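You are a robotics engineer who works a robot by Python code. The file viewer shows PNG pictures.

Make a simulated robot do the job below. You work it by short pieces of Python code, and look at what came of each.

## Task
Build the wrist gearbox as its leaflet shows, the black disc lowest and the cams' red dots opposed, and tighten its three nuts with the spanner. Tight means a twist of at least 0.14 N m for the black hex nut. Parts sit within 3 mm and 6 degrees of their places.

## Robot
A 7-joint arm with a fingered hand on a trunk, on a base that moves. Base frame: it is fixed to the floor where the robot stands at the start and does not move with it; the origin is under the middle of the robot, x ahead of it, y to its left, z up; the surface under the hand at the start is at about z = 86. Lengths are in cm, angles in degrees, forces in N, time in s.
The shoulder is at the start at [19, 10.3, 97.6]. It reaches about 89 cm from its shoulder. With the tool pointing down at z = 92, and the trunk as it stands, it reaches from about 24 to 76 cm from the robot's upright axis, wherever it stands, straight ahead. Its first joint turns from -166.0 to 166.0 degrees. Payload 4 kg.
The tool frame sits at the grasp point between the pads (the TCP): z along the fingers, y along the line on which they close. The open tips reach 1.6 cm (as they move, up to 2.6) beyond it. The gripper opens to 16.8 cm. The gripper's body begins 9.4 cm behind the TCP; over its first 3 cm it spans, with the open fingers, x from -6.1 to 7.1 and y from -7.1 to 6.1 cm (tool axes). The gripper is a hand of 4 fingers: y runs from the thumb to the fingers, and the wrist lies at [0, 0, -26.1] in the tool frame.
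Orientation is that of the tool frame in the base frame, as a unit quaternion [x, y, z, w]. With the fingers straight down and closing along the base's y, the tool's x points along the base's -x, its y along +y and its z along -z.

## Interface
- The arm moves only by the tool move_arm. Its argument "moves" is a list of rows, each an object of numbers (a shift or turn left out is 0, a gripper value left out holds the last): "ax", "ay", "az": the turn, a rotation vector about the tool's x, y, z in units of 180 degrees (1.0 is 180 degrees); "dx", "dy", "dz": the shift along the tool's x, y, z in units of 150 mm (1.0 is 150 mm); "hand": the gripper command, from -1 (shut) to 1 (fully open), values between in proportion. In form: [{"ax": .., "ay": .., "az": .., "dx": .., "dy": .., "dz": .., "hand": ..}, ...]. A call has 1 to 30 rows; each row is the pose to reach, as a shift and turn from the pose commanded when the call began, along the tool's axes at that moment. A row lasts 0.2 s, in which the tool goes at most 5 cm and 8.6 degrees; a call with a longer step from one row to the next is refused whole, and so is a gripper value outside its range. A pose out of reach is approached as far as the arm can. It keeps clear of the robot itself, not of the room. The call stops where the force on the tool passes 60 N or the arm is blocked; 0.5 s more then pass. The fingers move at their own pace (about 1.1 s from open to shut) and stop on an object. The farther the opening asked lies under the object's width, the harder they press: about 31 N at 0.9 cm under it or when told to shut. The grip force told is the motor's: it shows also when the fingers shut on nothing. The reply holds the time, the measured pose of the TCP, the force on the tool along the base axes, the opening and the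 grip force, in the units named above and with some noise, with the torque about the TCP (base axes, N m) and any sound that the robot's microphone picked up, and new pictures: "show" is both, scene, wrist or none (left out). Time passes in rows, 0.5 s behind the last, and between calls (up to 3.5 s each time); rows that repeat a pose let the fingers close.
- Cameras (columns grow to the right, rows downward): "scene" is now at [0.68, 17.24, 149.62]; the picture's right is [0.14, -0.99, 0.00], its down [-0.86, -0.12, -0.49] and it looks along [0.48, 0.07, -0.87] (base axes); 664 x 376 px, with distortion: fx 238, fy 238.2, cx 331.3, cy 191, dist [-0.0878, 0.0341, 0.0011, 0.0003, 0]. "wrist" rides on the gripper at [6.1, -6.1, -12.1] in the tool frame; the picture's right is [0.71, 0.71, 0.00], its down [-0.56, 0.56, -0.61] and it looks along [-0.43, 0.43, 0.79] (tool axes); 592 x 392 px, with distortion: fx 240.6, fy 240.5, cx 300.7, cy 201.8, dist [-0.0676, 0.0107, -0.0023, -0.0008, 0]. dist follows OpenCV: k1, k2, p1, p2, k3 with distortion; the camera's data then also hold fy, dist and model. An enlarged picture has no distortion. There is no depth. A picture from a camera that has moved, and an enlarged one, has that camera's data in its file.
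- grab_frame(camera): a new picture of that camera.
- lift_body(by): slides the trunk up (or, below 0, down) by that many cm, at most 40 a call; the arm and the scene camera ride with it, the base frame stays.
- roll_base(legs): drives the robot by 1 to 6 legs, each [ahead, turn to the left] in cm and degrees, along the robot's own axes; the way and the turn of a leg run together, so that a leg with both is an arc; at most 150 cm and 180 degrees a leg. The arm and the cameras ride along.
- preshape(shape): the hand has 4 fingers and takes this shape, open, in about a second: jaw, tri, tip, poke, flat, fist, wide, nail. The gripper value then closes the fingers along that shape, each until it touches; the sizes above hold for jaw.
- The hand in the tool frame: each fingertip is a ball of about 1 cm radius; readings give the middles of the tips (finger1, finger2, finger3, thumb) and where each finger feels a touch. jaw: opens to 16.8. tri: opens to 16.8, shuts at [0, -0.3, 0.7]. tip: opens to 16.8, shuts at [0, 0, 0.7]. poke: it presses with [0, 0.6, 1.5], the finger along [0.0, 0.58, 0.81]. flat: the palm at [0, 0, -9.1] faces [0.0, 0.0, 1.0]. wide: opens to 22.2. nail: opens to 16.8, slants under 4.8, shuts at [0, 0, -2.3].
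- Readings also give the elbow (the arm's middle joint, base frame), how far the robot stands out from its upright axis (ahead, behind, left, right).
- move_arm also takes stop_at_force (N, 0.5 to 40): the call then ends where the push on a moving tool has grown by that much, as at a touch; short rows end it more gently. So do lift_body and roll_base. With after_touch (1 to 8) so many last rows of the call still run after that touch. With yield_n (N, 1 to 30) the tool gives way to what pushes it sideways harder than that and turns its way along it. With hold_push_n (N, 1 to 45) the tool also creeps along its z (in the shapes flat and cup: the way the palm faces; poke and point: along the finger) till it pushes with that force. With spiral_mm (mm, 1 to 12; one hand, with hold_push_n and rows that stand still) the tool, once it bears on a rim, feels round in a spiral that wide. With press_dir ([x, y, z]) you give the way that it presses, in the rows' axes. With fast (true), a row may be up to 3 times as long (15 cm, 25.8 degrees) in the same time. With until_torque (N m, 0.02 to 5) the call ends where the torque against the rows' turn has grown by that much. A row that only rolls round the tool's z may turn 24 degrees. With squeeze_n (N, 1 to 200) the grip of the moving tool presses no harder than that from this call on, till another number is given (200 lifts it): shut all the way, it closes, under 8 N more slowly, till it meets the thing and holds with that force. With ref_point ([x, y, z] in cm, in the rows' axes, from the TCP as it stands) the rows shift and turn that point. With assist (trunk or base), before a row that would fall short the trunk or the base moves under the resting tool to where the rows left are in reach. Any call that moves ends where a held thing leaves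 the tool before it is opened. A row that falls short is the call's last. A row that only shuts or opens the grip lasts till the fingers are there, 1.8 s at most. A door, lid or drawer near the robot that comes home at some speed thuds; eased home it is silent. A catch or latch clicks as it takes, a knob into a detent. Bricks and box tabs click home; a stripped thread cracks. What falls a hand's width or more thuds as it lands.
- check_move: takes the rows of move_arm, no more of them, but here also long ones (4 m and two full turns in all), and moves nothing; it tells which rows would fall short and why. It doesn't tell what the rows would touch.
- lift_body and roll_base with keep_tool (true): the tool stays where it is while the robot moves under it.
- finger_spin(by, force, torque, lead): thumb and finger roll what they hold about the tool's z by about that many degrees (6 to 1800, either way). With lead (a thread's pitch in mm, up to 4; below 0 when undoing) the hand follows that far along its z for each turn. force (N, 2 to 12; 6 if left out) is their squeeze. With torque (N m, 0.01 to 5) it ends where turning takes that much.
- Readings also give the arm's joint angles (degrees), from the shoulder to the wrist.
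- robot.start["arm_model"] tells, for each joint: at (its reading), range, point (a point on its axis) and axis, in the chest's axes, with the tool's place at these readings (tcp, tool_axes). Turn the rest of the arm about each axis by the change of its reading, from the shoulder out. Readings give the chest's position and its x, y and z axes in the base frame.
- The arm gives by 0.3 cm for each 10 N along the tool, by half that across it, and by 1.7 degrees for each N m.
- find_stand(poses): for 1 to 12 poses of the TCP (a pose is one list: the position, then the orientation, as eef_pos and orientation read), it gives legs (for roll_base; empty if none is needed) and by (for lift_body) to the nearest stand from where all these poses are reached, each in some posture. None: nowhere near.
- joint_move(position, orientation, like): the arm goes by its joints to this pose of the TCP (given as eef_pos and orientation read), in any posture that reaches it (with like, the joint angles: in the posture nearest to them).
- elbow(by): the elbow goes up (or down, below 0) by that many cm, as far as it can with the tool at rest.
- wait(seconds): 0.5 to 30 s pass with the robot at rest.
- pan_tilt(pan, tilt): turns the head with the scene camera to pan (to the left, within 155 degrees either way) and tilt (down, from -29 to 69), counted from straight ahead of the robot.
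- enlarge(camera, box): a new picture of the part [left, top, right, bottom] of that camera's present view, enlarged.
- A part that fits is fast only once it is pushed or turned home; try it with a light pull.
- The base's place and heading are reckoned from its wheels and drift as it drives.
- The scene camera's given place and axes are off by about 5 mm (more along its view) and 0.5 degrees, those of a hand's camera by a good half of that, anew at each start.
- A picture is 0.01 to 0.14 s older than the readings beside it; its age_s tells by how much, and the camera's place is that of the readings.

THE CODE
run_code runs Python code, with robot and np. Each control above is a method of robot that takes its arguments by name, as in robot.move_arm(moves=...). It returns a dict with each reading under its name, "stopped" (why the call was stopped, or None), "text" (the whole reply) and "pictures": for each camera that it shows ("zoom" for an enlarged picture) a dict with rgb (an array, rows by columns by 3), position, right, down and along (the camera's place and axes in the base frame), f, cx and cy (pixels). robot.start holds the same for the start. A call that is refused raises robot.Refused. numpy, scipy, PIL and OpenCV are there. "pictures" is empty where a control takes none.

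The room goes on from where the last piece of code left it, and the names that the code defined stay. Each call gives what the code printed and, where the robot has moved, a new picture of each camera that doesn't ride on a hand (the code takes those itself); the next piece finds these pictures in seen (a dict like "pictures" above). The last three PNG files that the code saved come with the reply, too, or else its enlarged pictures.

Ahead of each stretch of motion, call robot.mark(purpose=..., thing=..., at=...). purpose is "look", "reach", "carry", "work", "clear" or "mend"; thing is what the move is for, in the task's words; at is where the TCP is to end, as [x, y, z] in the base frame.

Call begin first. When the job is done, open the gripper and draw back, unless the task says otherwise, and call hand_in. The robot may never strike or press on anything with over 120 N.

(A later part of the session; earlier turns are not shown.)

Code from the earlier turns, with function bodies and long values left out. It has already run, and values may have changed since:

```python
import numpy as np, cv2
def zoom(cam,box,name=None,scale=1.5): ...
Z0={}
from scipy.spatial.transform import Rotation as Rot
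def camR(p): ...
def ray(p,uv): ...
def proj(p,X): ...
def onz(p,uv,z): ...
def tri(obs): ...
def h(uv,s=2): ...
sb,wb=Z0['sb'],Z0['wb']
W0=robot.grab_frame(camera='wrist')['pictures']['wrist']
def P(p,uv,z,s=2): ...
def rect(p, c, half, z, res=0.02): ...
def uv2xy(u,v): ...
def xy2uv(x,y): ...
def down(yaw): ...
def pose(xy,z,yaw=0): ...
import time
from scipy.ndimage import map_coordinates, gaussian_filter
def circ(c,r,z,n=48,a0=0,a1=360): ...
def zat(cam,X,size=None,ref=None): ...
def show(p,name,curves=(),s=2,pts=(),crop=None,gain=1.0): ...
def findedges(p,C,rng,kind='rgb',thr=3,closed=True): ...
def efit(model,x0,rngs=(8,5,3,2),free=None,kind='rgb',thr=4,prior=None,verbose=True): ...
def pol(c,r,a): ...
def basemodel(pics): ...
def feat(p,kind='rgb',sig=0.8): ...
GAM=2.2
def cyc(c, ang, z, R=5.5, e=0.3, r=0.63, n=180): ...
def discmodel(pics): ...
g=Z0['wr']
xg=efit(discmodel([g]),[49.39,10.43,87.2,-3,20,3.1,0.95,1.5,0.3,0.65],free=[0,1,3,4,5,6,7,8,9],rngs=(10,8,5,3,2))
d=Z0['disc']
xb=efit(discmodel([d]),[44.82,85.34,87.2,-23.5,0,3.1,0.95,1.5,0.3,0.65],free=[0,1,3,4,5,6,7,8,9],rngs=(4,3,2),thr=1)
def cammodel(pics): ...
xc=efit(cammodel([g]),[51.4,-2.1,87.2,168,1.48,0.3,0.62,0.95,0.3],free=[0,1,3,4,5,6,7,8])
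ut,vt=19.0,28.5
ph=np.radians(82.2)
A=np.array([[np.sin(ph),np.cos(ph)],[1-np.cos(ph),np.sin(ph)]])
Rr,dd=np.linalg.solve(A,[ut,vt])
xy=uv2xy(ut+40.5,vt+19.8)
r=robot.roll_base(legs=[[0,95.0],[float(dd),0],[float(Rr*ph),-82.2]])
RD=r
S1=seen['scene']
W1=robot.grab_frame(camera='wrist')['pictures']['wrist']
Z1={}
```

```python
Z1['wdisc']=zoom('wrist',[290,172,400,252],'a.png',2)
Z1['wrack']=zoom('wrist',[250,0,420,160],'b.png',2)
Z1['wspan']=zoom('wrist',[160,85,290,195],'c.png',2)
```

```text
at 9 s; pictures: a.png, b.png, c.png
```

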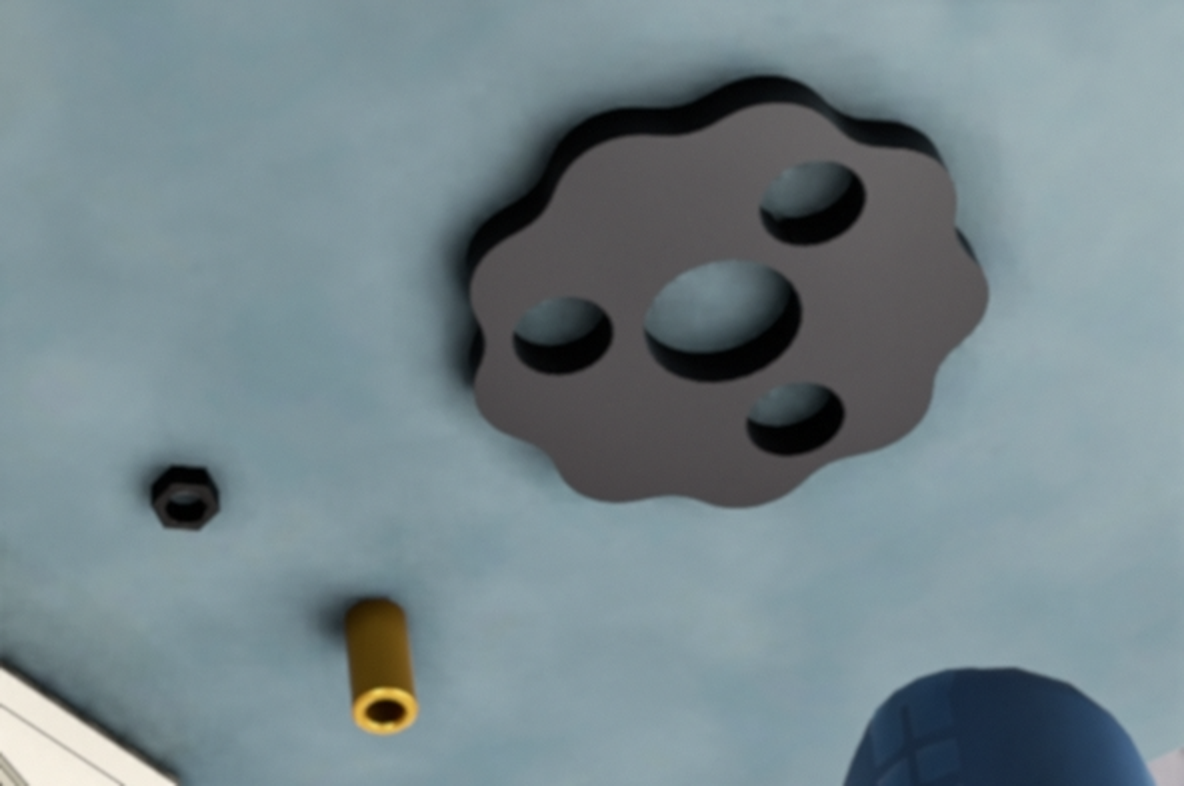

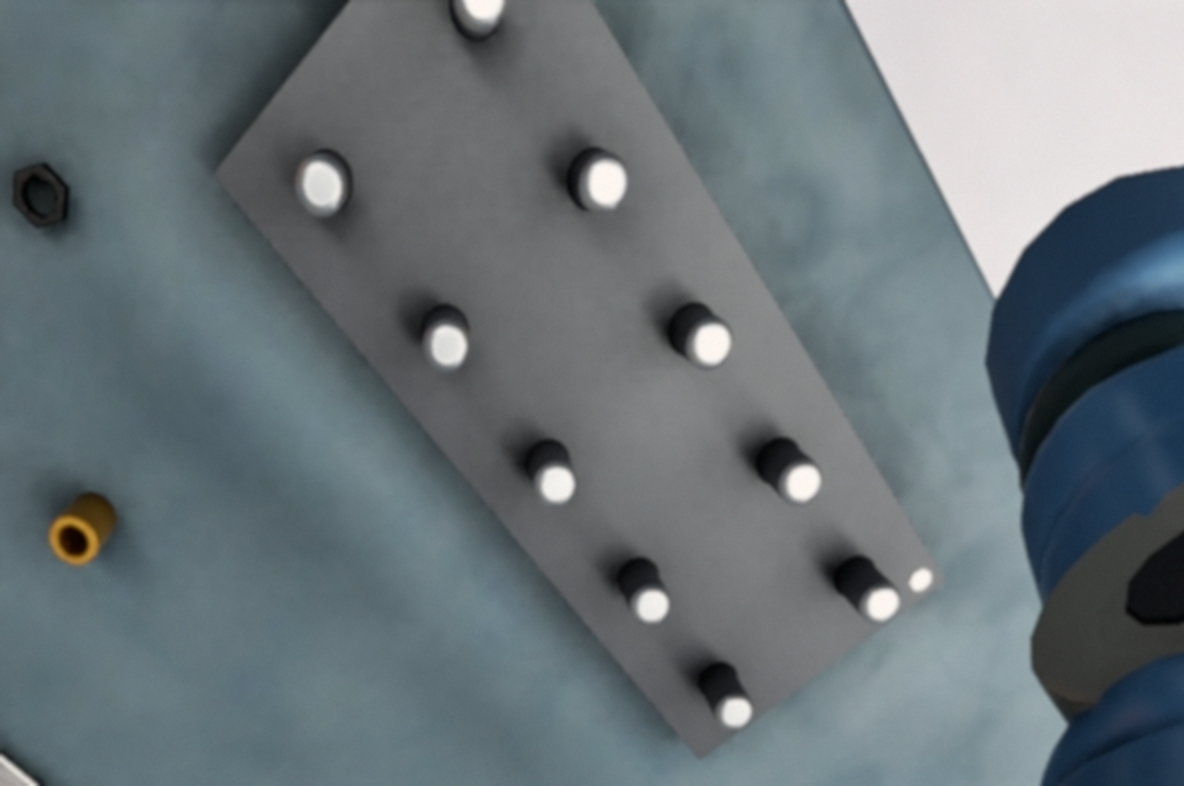

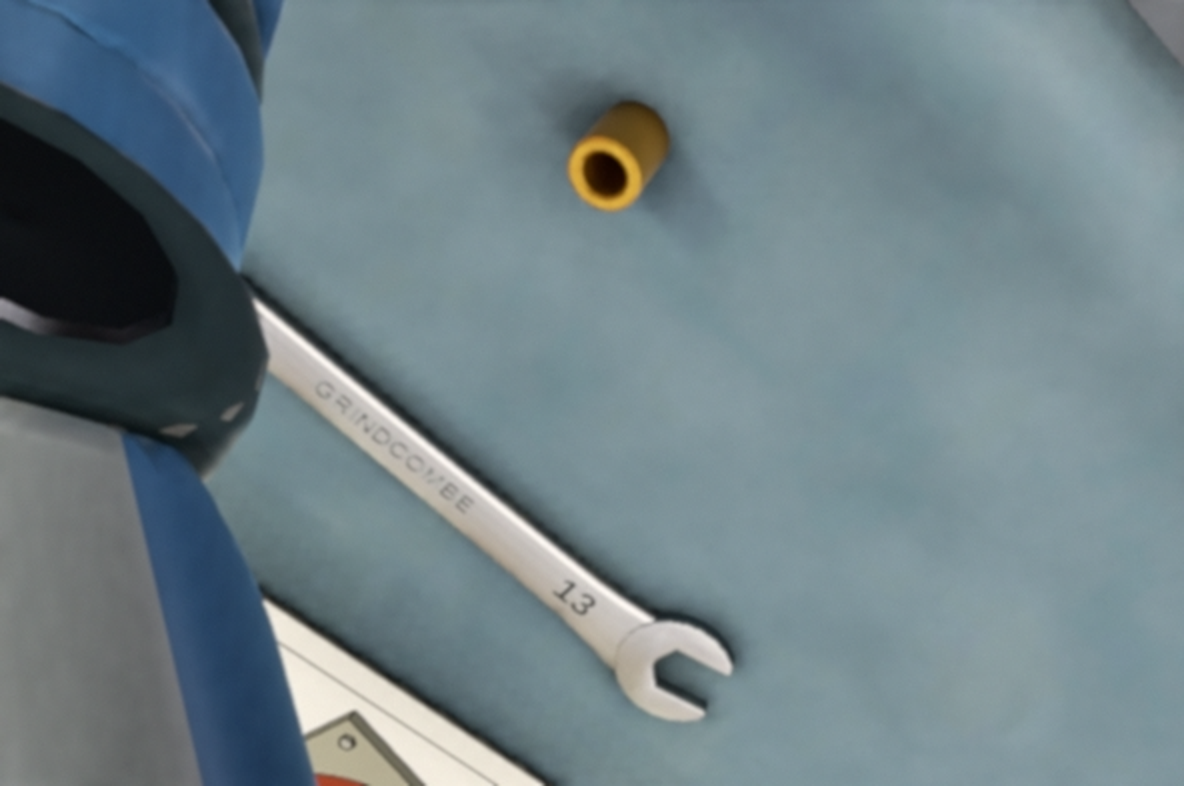

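```python
Z1['rack']=zoom('scene',[280,150,390,213],'a.png',2)
Z1['grey']=zoom('scene',[480,200,590,263],'b.png',2)
Z1['cover']=zoom('scene',[495,145,605,208],'c.png',2)
```

```text
at 9 s; pictures: a.png, b.png, c.png
```

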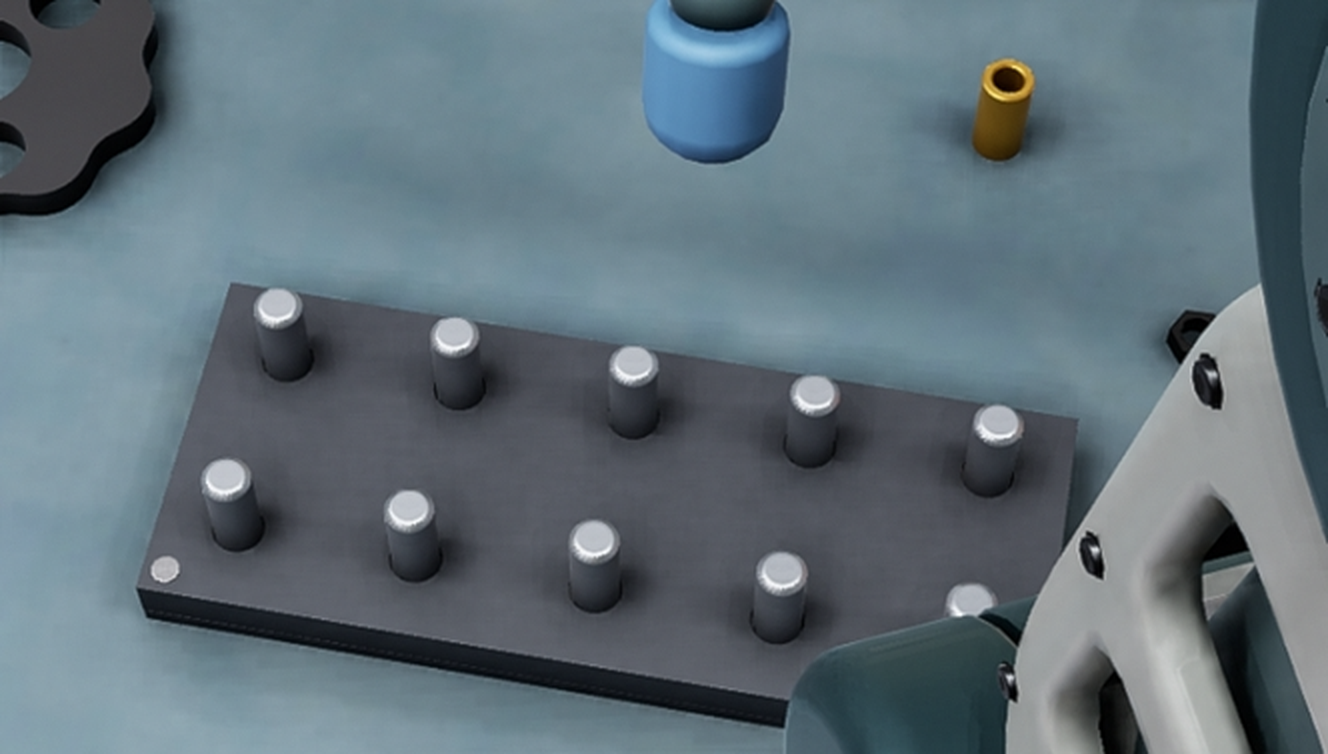

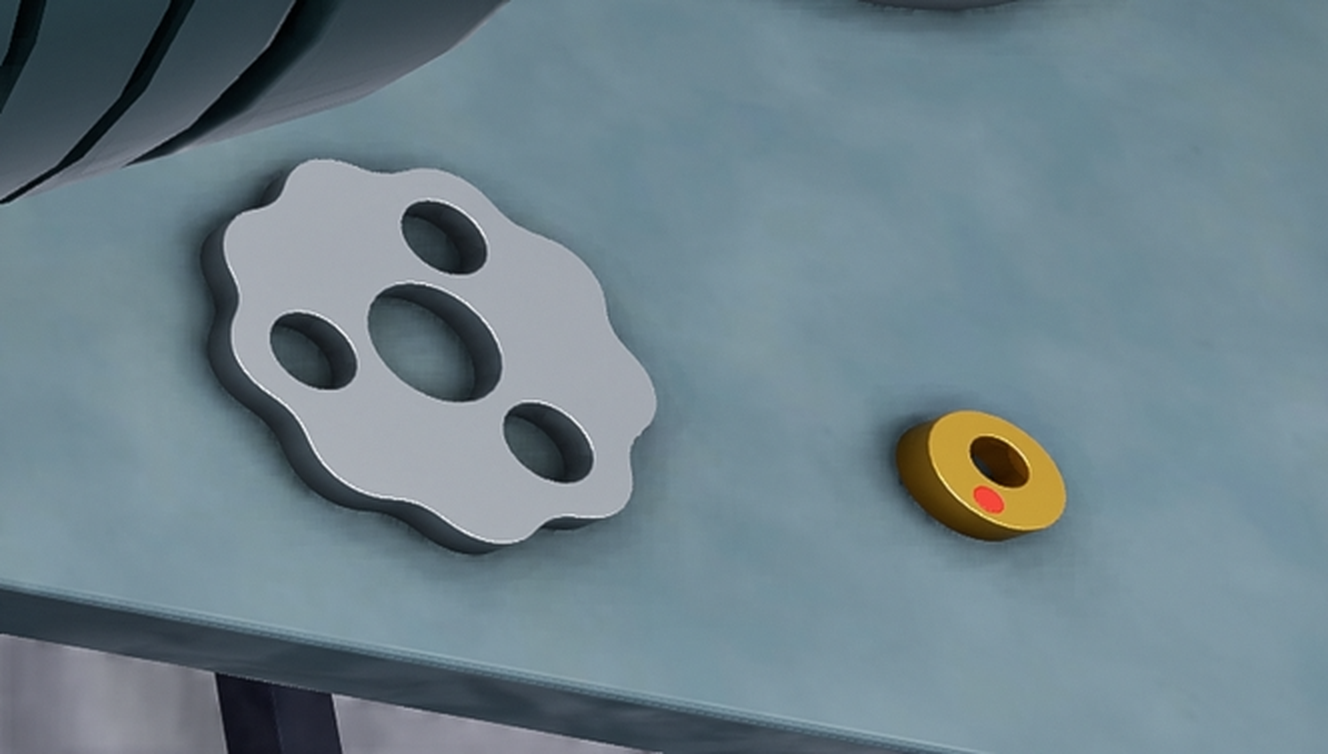

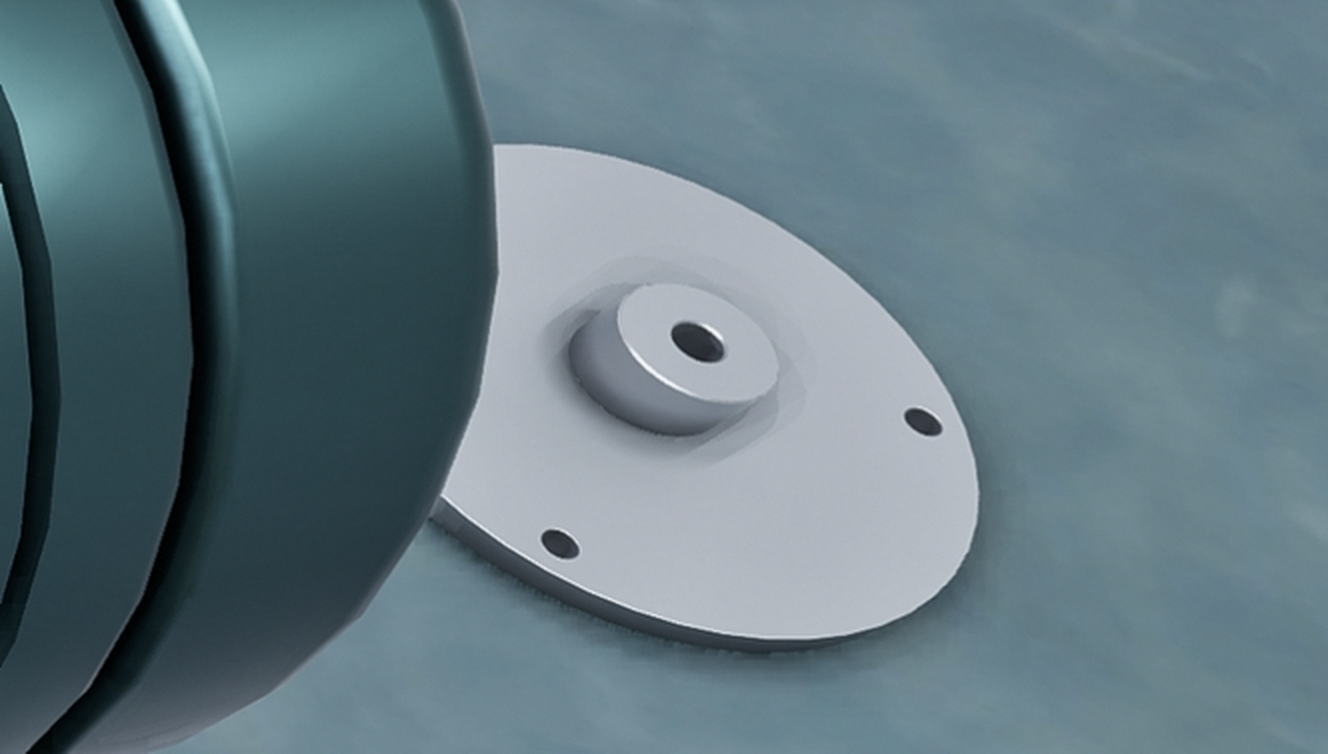

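```python
DISC=[3.1,1.0,1.535,0.25,0.675]
def facing(p,C,c,sign=1,lim=0.3):
    n=C[:,:2]-np.array(c)[:2]; n/=np.linalg.norm(n,axis=1)[:,None]; v=p['position'][:2]-C[:,:2]; v/=np.linalg.norm(v,axis=1)[:,None]
    return sign*(n*v).sum(1)>lim
for nm,uvs in (('disc',[(527,485),(614,426)]),('wdisc',[(723,320),(563,335)])):
    p=Z1[nm]; c=P(p,uvs[0],87.1); q=P(p,uvs[1],87.1); a=np.degrees(np.arctan2(*(q-c)[[1,0]]))
    x=efit(discmodel([p]),[c[0],c[1],87.1,a,0]+DISC,free=[0,1,2,3],rngs=(4,3,2),thr=0.5); print(nm,x[:4])
    def mb(y):
        C=cyc(x[:2],x[3],y[0],5.5,0.25,0.675); C2=circ(x[:2],1.535,y[0])
        return [(p,C,True,facing(p,C,x[:2],1,0.5)),(p,C2,True,facing(p,C2,x[:2],-1,0.5))]
    y=efit(mb,[x[2]-1.0],rngs=(4,3,2),thr=0.5); print('thick',x[2]-y)
p=Z1['grey']; c=P(p,(435,342),87.1); q=P(p,(444,237),87.1); a=np.degrees(np.arctan2(*(q-c)[[1,0]]))
x=efit(discmodel([p]),[c[0],c[1],87.1,a,20]+DISC,free=[0,1,2,3],rngs=(5,3,2),thr=1); print('grey',x[:4]); zg=x[2]
y=efit(mb,[x[2]-1.0],rngs=(4,3,2),thr=0.5) if False else None
c=P(p,(997,470),zg); q=P(p,(988,499),zg); a=np.degrees(np.arctan2(*(q-c)[[1,0]]))
xc=efit(cammodel([p]),[c[0],c[1],zg,a,1.49,0.25,0.64,0.92,0.3],free=[0,1,3,4,5,6,7,8],rngs=(3,2)); print('cam',xc)
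cs=[m[1] for m in cammodel([p])(xc)]+[circ(xc[:2],1.49,zg-1.0),circ(xc[:2],1.49,zg-1.2),cyc(x[:2],x[3]+20,zg-1.0,5.5,.25,.675)]
show(p,'a.png',cs)
print('sleeveA',tri([(Z1['disc'],h((540,151))),(Z1['wdisc'],h((385,710)))]),tri([(Z1['disc'],h((557,216))),(Z1['wdisc'],h((374,621)))]))
print('nutA',tri([(Z1['disc'],h((742,215))),(Z1['wdisc'],h((185,505)))]))
print('sleeveB',tri([(Z1['rack'],h((1008,78))),(Z1['wspan'],h((605,173)))]))
for a,b in [((278,305),(736,711)),((997,421),(321,184)),((227,475),(881,603)),((781,568),(607,183))]: print('pin',tri([(Z1['rack'],h(a)),(Z1['wrack'],h(b))]))
print('rackcorner',tri([(Z1['rack'],h((231,284))),(Z1['wrack'],h((702,759)))]),tri([(Z1['rack'],h((1077,419))),(Z1['wrack'],h((216,175)))]))
print('leaf BL',tri([(Z1['disc'],h((580,47))),(W1,h((608,508)))]))
```

```text
fit n 318 med|r| 0.12 inl 0.96
disc [ 45.902  85.018  87.266 -24.315]
fit n 71 med|r| 0.09 inl 1.00
thick [1.036]
fit n 322 med|r| 0.20 inl 0.96
wdisc [ 46.138  85.117  87.172 -23.844]
fit n 69 med|r| 0.26 inl 0.74
thick [1.032]
fit n 324 med|r| 0.15 inl 1.00
grey [49.001  9.962 87.605 -3.085]
fit n 108 med|r| 0.12 inl 0.99
cam [ 50.774  -2.683  87.605 165.308   1.479   0.25    0.642   0.931   0.323]
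sleeveA (array([55.942, 89.765, 89.014]), [0.06311099541483191, 0.06311099541476804]) (array([56.011, 89.846, 86.252]), [0.11360235404523852, 0.11360235404521417])
nutA (array([57.648, 84.247, 86.897]), [0.05119854025356478, 0.051198540253573455])
sleeveB (array([55.517, 58.46 , 88.34 ]), [0.06425801969007418, 0.06425801969007972])
pin (array([40.349, 72.684, 90.189]), [0.005761095735717906, 0.0057610957357148])
pin (array([44.199, 55.025, 89.994]), [0.0013542630489377298, 0.001354263048960392])
pin (array([35.485, 71.654, 90.154]), [0.02514794448480172, 0.02514794448480287])
pin (array([38.294, 58.424, 90.139]), [0.0003406040464822791, 0.00034060404649587317])
rackcorner (array([41.893, 75.139, 87.6  ]), [0.04768892098358813, 0.047688920983592]) (array([46.68 , 53.438, 87.275]), [0.05260940246447526, 0.05260940246449627])
leaf BL (array([62.158, 92.261, 86.813]), [0.13987023830966744, 0.13987023830965897])
at 9 s; pictures: a.png
```

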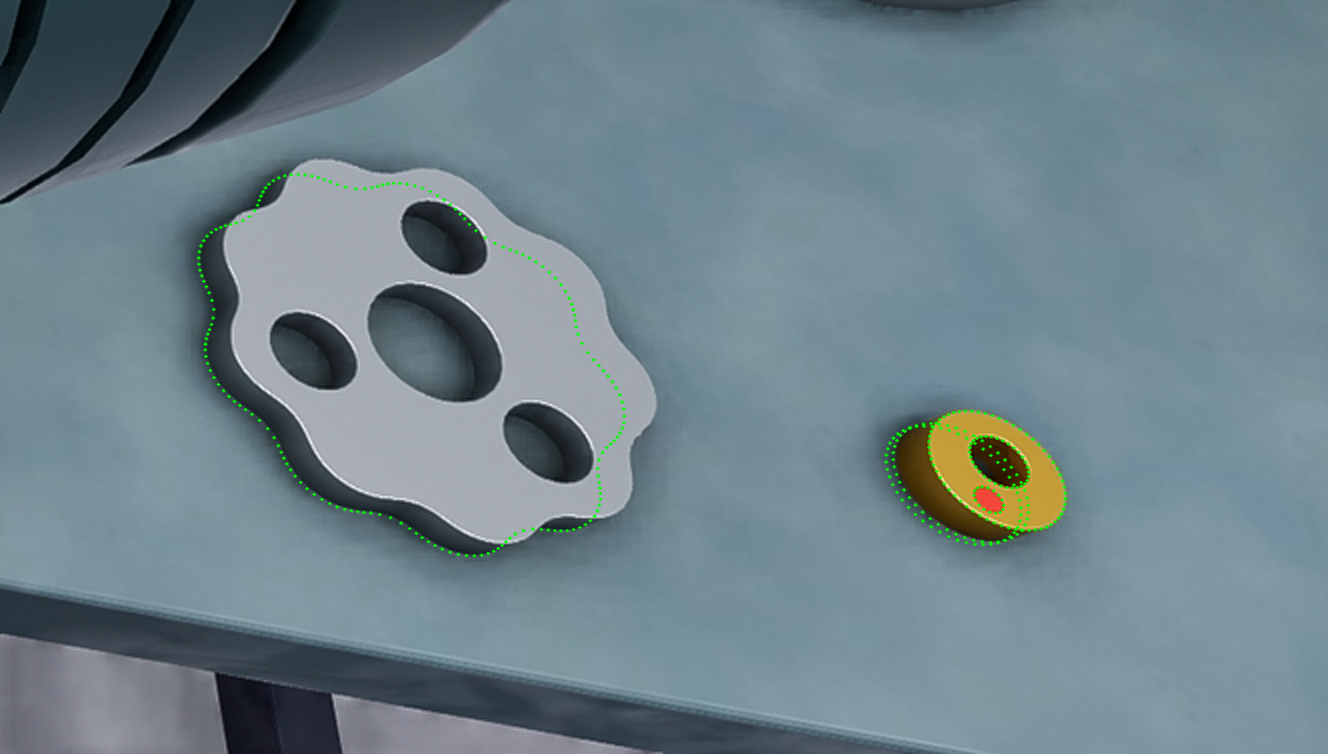

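```python
def TP(r): return np.array(r['eef_pos'],float),Rot.from_quat(r['orientation'])
def tipsW(r):
    t,R=TP(r); return t+R.apply(np.array(r['fingertips']))
def sphere(p,c,rad,n=40):
    d=np.array(c)-p['position']; d/=np.linalg.norm(d); a=np.cross(d,[0.3,0.1,1]); a/=np.linalg.norm(a); b=np.cross(d,a)
    t=np.linspace(0,2*np.pi,n,endpoint=False); return c+rad*(np.outer(np.cos(t),a)+np.outer(np.sin(t),b))
T=tipsW(RD); print(T)
p=zoom('scene',[285,75,395,175]); show(p,'a.png',[sphere(p,c,1.0) for c in T],s=2)
p=zat('scene',T[1],size=55); show(p,'b.png',[sphere(p,c,1.0) for c in T],s=2)
show(W1,'c.png',[sphere(W1,c,1.0) for c in T],s=2);
```

```text
[[ 37.007  60.352 109.782]
 [ 43.607  71.687 109.808]
 [ 54.971  65.135 109.768]
 [ 48.341  53.678 109.792]]
at 9 s; pictures: a.png, b.png, c.png
```

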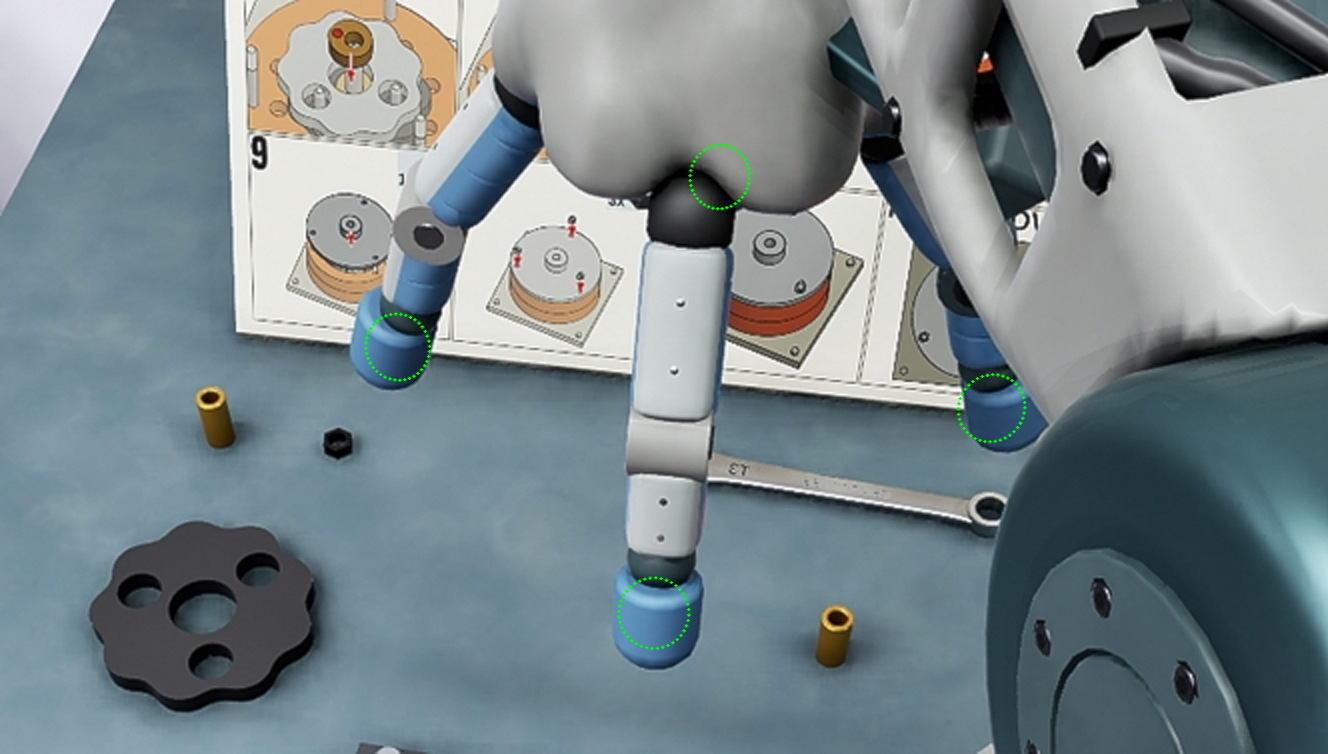

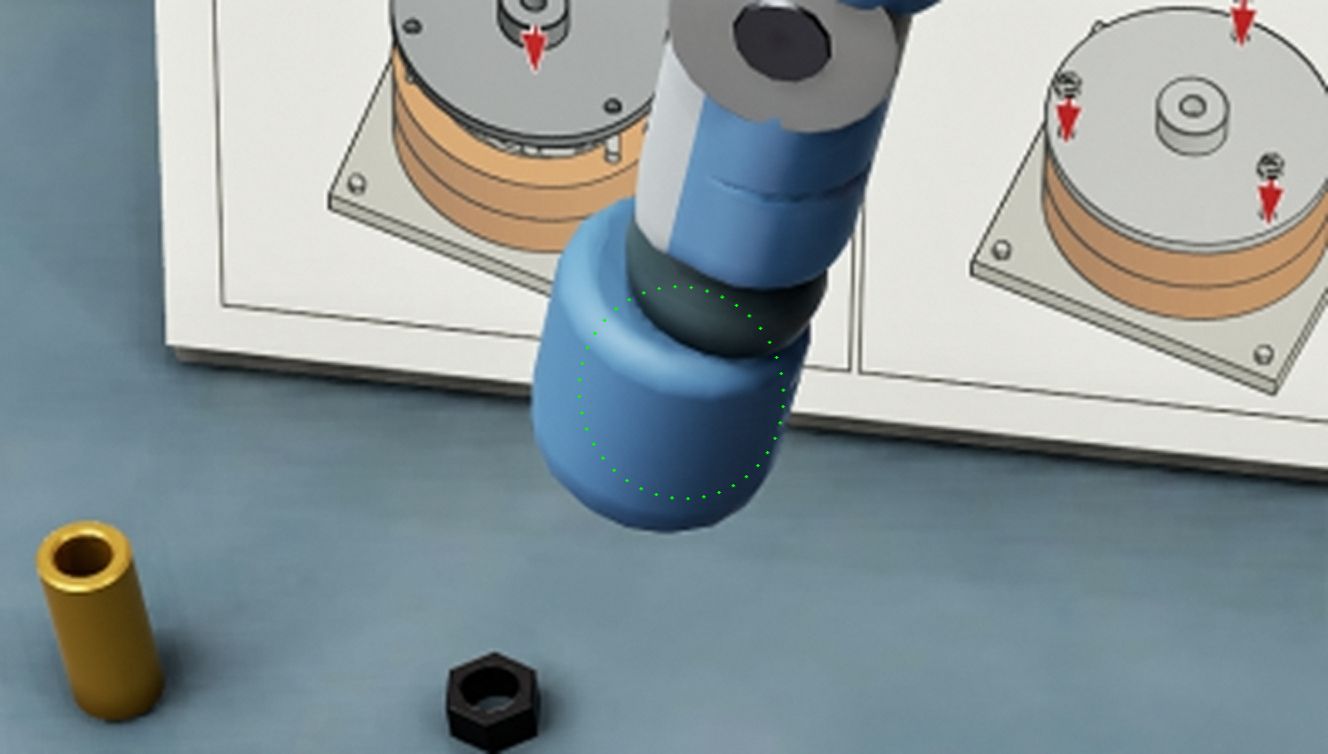

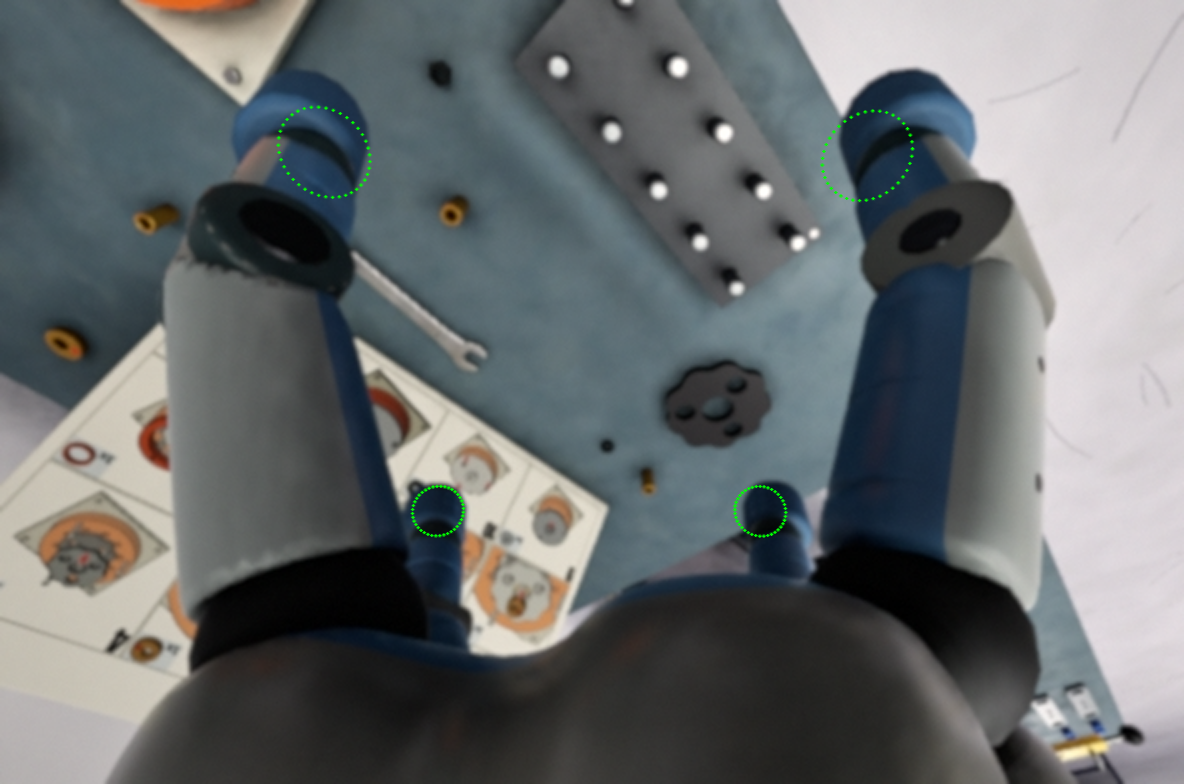

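```python
from scipy.spatial.transform import Slerp
_c=0.7892; _s=np.sqrt(1-_c*_c); k=np.sqrt(0.5)
MR=np.array([[k,k,0],[-_c*k,_c*k,-_s],[-_s*k,_s*k,_c]]).T
MP=np.array([6.1,-6.1,-12.05])
def toolfrom(p):
    if '_t' in p: return p['_t'],p['_R']
    R=camR(p)@MR.T; return np.array(p['position'])-R@MP, Rot.from_matrix(R)
def yaw(R): y=R.apply([0,1,0]); return np.degrees(np.arctan2(y[1],y[0]))-90 if np.degrees(np.arctan2(y[1],y[0]))-90>-180 else np.degrees(np.arctan2(y[1],y[0]))+270
def tilt(R): z=R.apply([0,0,1]); return np.degrees(z[:2])
for p,rr in ((W0,robot.start),(W1,RD)):
    t,R=toolfrom(p); print(t,yaw(R),tilt(R),R.inv().apply(p['position']-np.array(rr['eef_pos'])))
def tipsAt(row):
    r=robot.check_move(moves=[row]); kk=[k for k in r if k.startswith('fingertips at')]
    return np.array(r[kk[0]]) if kk else r['text']
t0=time.time(); print(tipsAt({'dx':0.0})); print(robot.check_move(moves=[{'dx':-10.0}])['text']); print(time.time()-t0)
```

```text
[ 40.469  19.79  110.36 ] 0.011335858568159551 [ 0.    -0.004] [  6.171  -6.14  -11.94 ]
[ 45.8    62.676 110.37 ] 14.85199056016036 [ 0.034 -0.019] [  6.264  -6.092 -11.91 ]
[[ 37.   60.3 109.7]
 [ 43.6  71.7 109.7]
 [ 55.   65.1 109.7]
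 [ 48.4  53.7 109.7]]
would fall short: row 1 (row 1: joint 6 at its end (1 is at the shoulder); short by 125.2 cm and 0.0 degrees; no clear posture reaches the last pose from here; with assist the robot looks for a place from which the rows are in reach)
fingertips at the last pose, as now bent (base frame): [[182.0, 98.8, 109.6], [188.6, 110.2, 109.6], [199.9, 103.6, 109.6], [193.3, 92.3, 109.6]]
1.1871912479400635
at 9 s; pictures: scene
```

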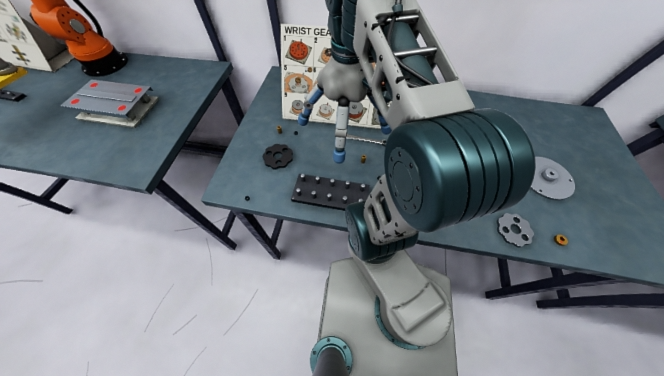

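```python
ST={}
ST['CP'],ST['CR']=toolfrom(W1); ST['CR']=down(14.87); ST['hand']=1.0
LOG=[]
def w2h(w,full=16.8): return float(np.clip(2*w/full-1,-1,1))
def mkrow(p,R,hand):
    d=ST['CR'].inv().apply(np.array(p)-ST['CP'])/15; a=(ST['CR'].inv()*R).as_rotvec()/np.pi
    row=dict(dx=float(d[0]),dy=float(d[1]),dz=float(d[2]),ax=float(a[0]),ay=float(a[1]),az=float(a[2]))
    if hand is not None: row['hand']=float(np.clip(hand,-1,1))
    return row
def plan(wps,v=4.0,w=7.5,blend=2.0,acc=1.5,vend=None,start=None):
    "wps: list of (pos,R or None,hand or None[,vmax]); returns poses, one per row"
    p,R,hd=start or (ST['CP'],ST['CR'],ST['hand']); Ps=[np.array(p,float)];Rs=[R];Hs=[hd];Vs=[]
    for wp in wps:
        Ps.append(np.array(wp[0],float)); Rs.append(wp[1] if wp[1] is not None else Rs[-1]); Hs.append(wp[2] if len(wp)>2 and wp[2] is not None else Hs[-1]); Vs.append(wp[3] if len(wp)>3 else v)
    DP=[];DQ=[];DH=[];DV=[]; ds=0.02
    for i in range(len(wps)):
        Lp=np.linalg.norm(Ps[i+1]-Ps[i]); rv=(Rs[i+1]*Rs[i].inv()).as_rotvec(); La=np.degrees(np.linalg.norm(rv))
        Lm=max(Lp,La*v/w,ds); n=max(1,int(np.ceil(Lm/ds))); f=(np.arange(n)+1)/n
        DP.append(Ps[i]+np.outer(f,Ps[i+1]-Ps[i])); DQ.append((Rot.from_rotvec(np.outer(f,rv))*Rs[i]).as_quat()); DH.append(Hs[i]+f*(Hs[i+1]-Hs[i])); DV.append(np.full(n,Vs[i]))
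    DP=np.vstack([Ps[0]]+DP); DQ=np.vstack([Rs[0].as_quat()]+DQ); DH=np.concatenate([[Hs[0]]]+DH); DV=np.concatenate([[Vs[0]]]+DV)
    for i in range(1,len(DQ)):
        if DQ[i]@DQ[i-1]<0: DQ[i]*=-1
    N=len(DP)
    if blend>0 and len(wps)>1:
        m=int(blend/ds); cs=np.vstack([np.zeros(3),np.cumsum(DP,0)]); i=np.arange(N); mm=np.minimum(np.minimum(i,N-1-i),m)
        DP=(cs[i+mm+1]-cs[i-mm])/(2*mm+1)[:,None]
    V=DV.copy(); V[0]=min(V[0],0.3); V[-1]=min(V[-1],vend or 0.3)
    for i in range(1,N): V[i]=min(V[i],np.sqrt(V[i-1]**2+2*acc*ds))
    for i in range(N-2,-1,-1): V[i]=min(V[i],np.sqrt(V[i+1]**2+2*acc*ds))
    T=np.concatenate([[0],np.cumsum(ds/V[1:])]); n=max(1,int(np.ceil(T[-1]-0.05)))
    idx=np.searchsorted(T,(np.arange(n)+1)/n*T[-1]-1e-9).clip(0,N-1); idx[-1]=N-1
    return [(DP[i],Rot.from_quat(DQ[i]),float(DH[i])) for i in idx]
def brief(r):
    keys=[k for k in r if k not in('stopped','text','pictures','t','eef_pos','orientation','shape','fingertips','elbow','robot x, y, heading','stands out','chest position','chest axes','head pan, tilt','trunk travel left (down, up)')]
    t,R=ST['M']; print('t',r.get('t'),'stop:',r['stopped'],'| tcp',t,'yaw %.2f'%yaw(R),'tilt',tilt(R),'err',t-ST['CP'],'trunk',r.get('trunk travel left (down, up)'))
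    print('   ',{k:r[k] for k in keys})
def after(r,quiet=False):
    global RD,WP
    RD=r; WP=robot.grab_frame(camera='wrist')['pictures']['wrist']; ST['M']=toolfrom(WP)
    LOG.append(({k:v for k,v in r.items() if k!='pictures'},ST['M'],ST['CP'].copy(),ST['CR']))
    if not quiet: brief(r)
    return r
def run(poses,quiet=False,**kw):
    while poses:
        part,poses=poses[:30],poses[30:]
        r=robot.move_arm(moves=[mkrow(*q) for q in part],**kw)
        ST['CP'],ST['CR']=np.array(part[-1][0],float),part[-1][1]
        if part[-1][2] is not None: ST['hand']=part[-1][2]
        if r['stopped']: break
    after(r,quiet)
    if r['stopped'] or any(k in kw for k in('hold_push_n','yield_n','spiral_mm')): resync()
    return r
def cmdpose():
    F=np.array(RD['fingertips']); L=25.0
    def mean(row): return tipsAt(row).mean(0)
    ex=mean({'dx':L})-mean({'dx':-L}); ey=mean({'dy':L})-mean({'dy':-L})
    ex/=np.linalg.norm(ex); ey/=np.linalg.norm(ey); M=np.c_[ex,ey,np.cross(ex,ey)]; U,S,Vt=np.linalg.svd(M); R=Rot.from_matrix(U@Vt)
    est=[]
    for i in range(5):
        d=np.array([1,1,1])*(i-2)*0.02; dl=R.inv().apply(d)/15
        est.append(mean({'dx':float(dl[0]),'dy':float(dl[1]),'dz':float(dl[2])})-d)
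    return np.mean(est,0)-R.apply(F.mean(0)),R
def resync():
    p,R=cmdpose(); ST['CP']=p+R.apply(ST.get('off',np.zeros(3))); ST['CR']=R
    print('   resync cmd',ST['CP'],'yaw %.2f'%yaw(R),'meas-cmd',ST['M'][0]-ST['CP'])
def check(poses):
    global ST
    rows=[mkrow(*q) for q in poses]
    if len(rows)>30: rows=[rows[int(i)] for i in np.round(np.linspace(0,len(rows)-1,30))]
    print(len(poses),'rows:',robot.check_move(moves=rows)['text'].split('\n')[0])
def mark(purpose,thing,at): robot.mark(purpose=purpose,thing=thing,at=[round(float(a),2) for a in at])
ST['M']=toolfrom(W1)
t0=time.time(); p,R=cmdpose(); print(p,yaw(R),tilt(R),R.inv().apply(ST['M'][0]-p),time.time()-t0)
cB=np.array([46.1,85.1]); aB=-24.0
psi=aB+75.7
ps=plan([([46.1,80,104],down(psi-8),w2h(13.0)),([cB[0],cB[1],94.0],down(psi),w2h(12.4))],blend=4)
check(ps)
mark('reach','black disc',[cB[0],cB[1],87.8])
r=run(ps); print(r['fingertips'])
show(WP,'a.png');
```

```text
Traceback (most recent call last):
  File "code21", line 74, in <module>
    t0=time.time(); p,R=cmdpose(); print(p,yaw(R),tilt(R),R.inv().apply(ST['M'][0]-p),time.time()-t0)
                        ~~~~~~~^^
  File "code21", line 57, in cmdpose
    ex=mean({'dx':L})-mean({'dx':-L}); ey=mean({'dy':L})-mean({'dy':-L})
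       ~~~~^^^^^^^^^^
  File "code21", line 56, in mean
    def mean(row): return tipsAt(row).mean(0)
                          ~~~~~~^^^^^
  File "code20", line 14, in tipsAt
    r=robot.check_move(moves=[row]); kk=[k for k in r if k.startswith('fingertips at')]
Refused: 25.0 is not a number from -10 to 10
at 9 s; pictures: none, as the robot has not moved
```

```python
def cmdpose():
    F=np.array(RD['fingertips']); L=10.0
    def mean(row): return tipsAt(row).mean(0)
    a,b,c,d=mean({'dx':L}),mean({'dx':-L}),mean({'dy':L}),mean({'dy':-L})
    ex=a-b; ey=c-d
    ex/=np.linalg.norm(ex); ey/=np.linalg.norm(ey); M=np.c_[ex,ey,np.cross(ex,ey)]; U,S,Vt=np.linalg.svd(M); R=Rot.from_matrix(U@Vt)
    est=[]
    for i in range(5):
        d=np.array([1,1,1])*(i-2)*0.02; dl=R.inv().apply(d)/15
        est.append(mean({'dx':float(dl[0]),'dy':float(dl[1]),'dz':float(dl[2])})-d)
    return np.mean(est,0)-R.apply(F.mean(0)),R
t0=time.time(); p,R=cmdpose(); print(p,yaw(R),tilt(R),R.inv().apply(ST['M'][0]-p),time.time()-t0)
ST['off']=R.inv().apply(ST['M'][0]-p); ST['CR']=R
cB=np.array([46.1,85.1]); aB=-24.0
psi=aB+75.7
ps=plan([([46.1,80,104],down(psi-8),w2h(13.0)),([cB[0],cB[1],94.0],down(psi),w2h(12.4))],blend=4)
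check(ps)
mark('reach','black disc',[cB[0],cB[1],87.8])
r=run(ps); print(r['fingertips'])
show(WP,'a.png');
```

```text
[ 45.965  62.687 110.423] 14.893129352936484 [-0.018 -0.005] [0.163 0.031 0.053] 7.852581977844238
10 rows: every row is in reach
t 11.3 stop: None | tcp [46.212 85.046 94.044] yaw 51.45 tilt [ 0.096 -0.031] err [ 0.112 -0.054  0.044] trunk [-54.0, 5.0]
    {'ft_force': [0.2, -1.3, -0.1], 'ft_torque': [-0.02, 0.0, 0.02], 'grip_width': 12.37, 'finger_force': 0.1, 'joint angles': [-44.7, -1.3, 23.5, 90.1, 0.3, 66.4, -80.9], "joints allow a turn about the tool's z of": [260.0, -100.0]}
[[7.17, -0.02, 0.74], [0.01, 7.15, 0.72], [-7.18, -0.05, 0.75], [0.0, -7.16, 0.61]]
at 11 s; pictures: scene, a.png
```

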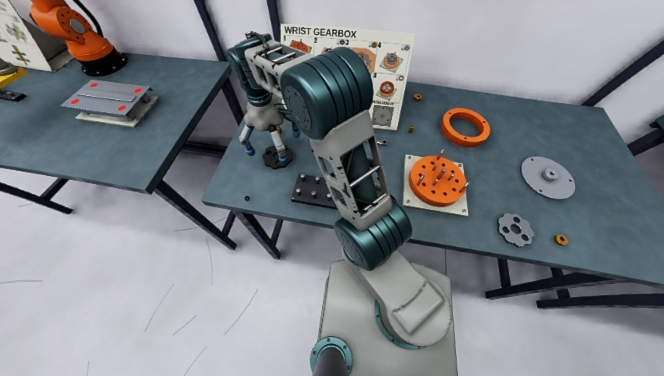

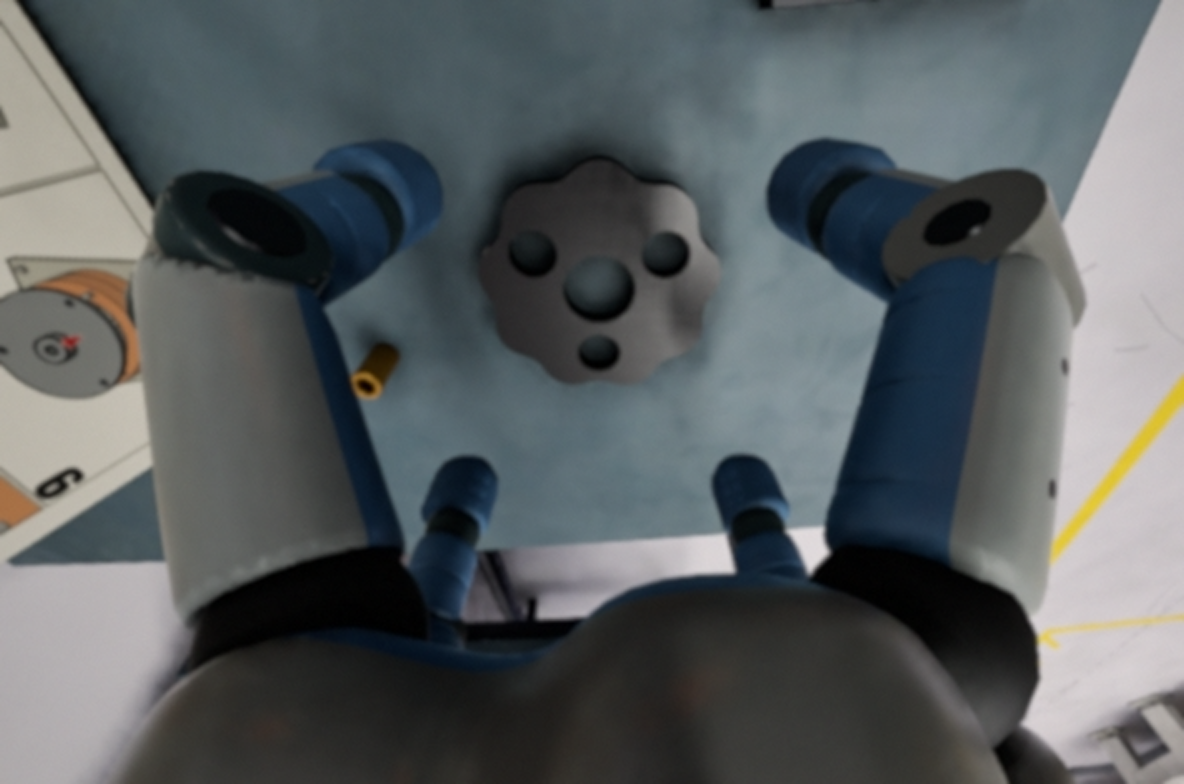

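```python
S2=seen['scene']; Z2={}
Z2['wdisc']=zat('wrist',[46.1,85.1,87.1],size=190); 
x=efit(discmodel([Z2['wdisc']]),[46.1,85.1,87.1,-24,0]+DISC,free=[0,1,2,3],rngs=(10,6,4,3,2),thr=0.5); print(x[:4])
show(Z2['wdisc'],'a.png',[m[1] for m in discmodel([Z2['wdisc']])(x)])
Z2['base']=zoom('scene',[382,146,492,218],'b.png',2)
Z2['far']=zoom('scene',[385,85,495,150],'c.png',2)
Z2['tips']=zoom('scene',[225,110,335,173])
```

```text
fit n 318 med|r| 0.23 inl 0.92
[ 46.319  85.054  87.294 -23.907]
at 11 s; pictures: a.png, b.png, c.png
```

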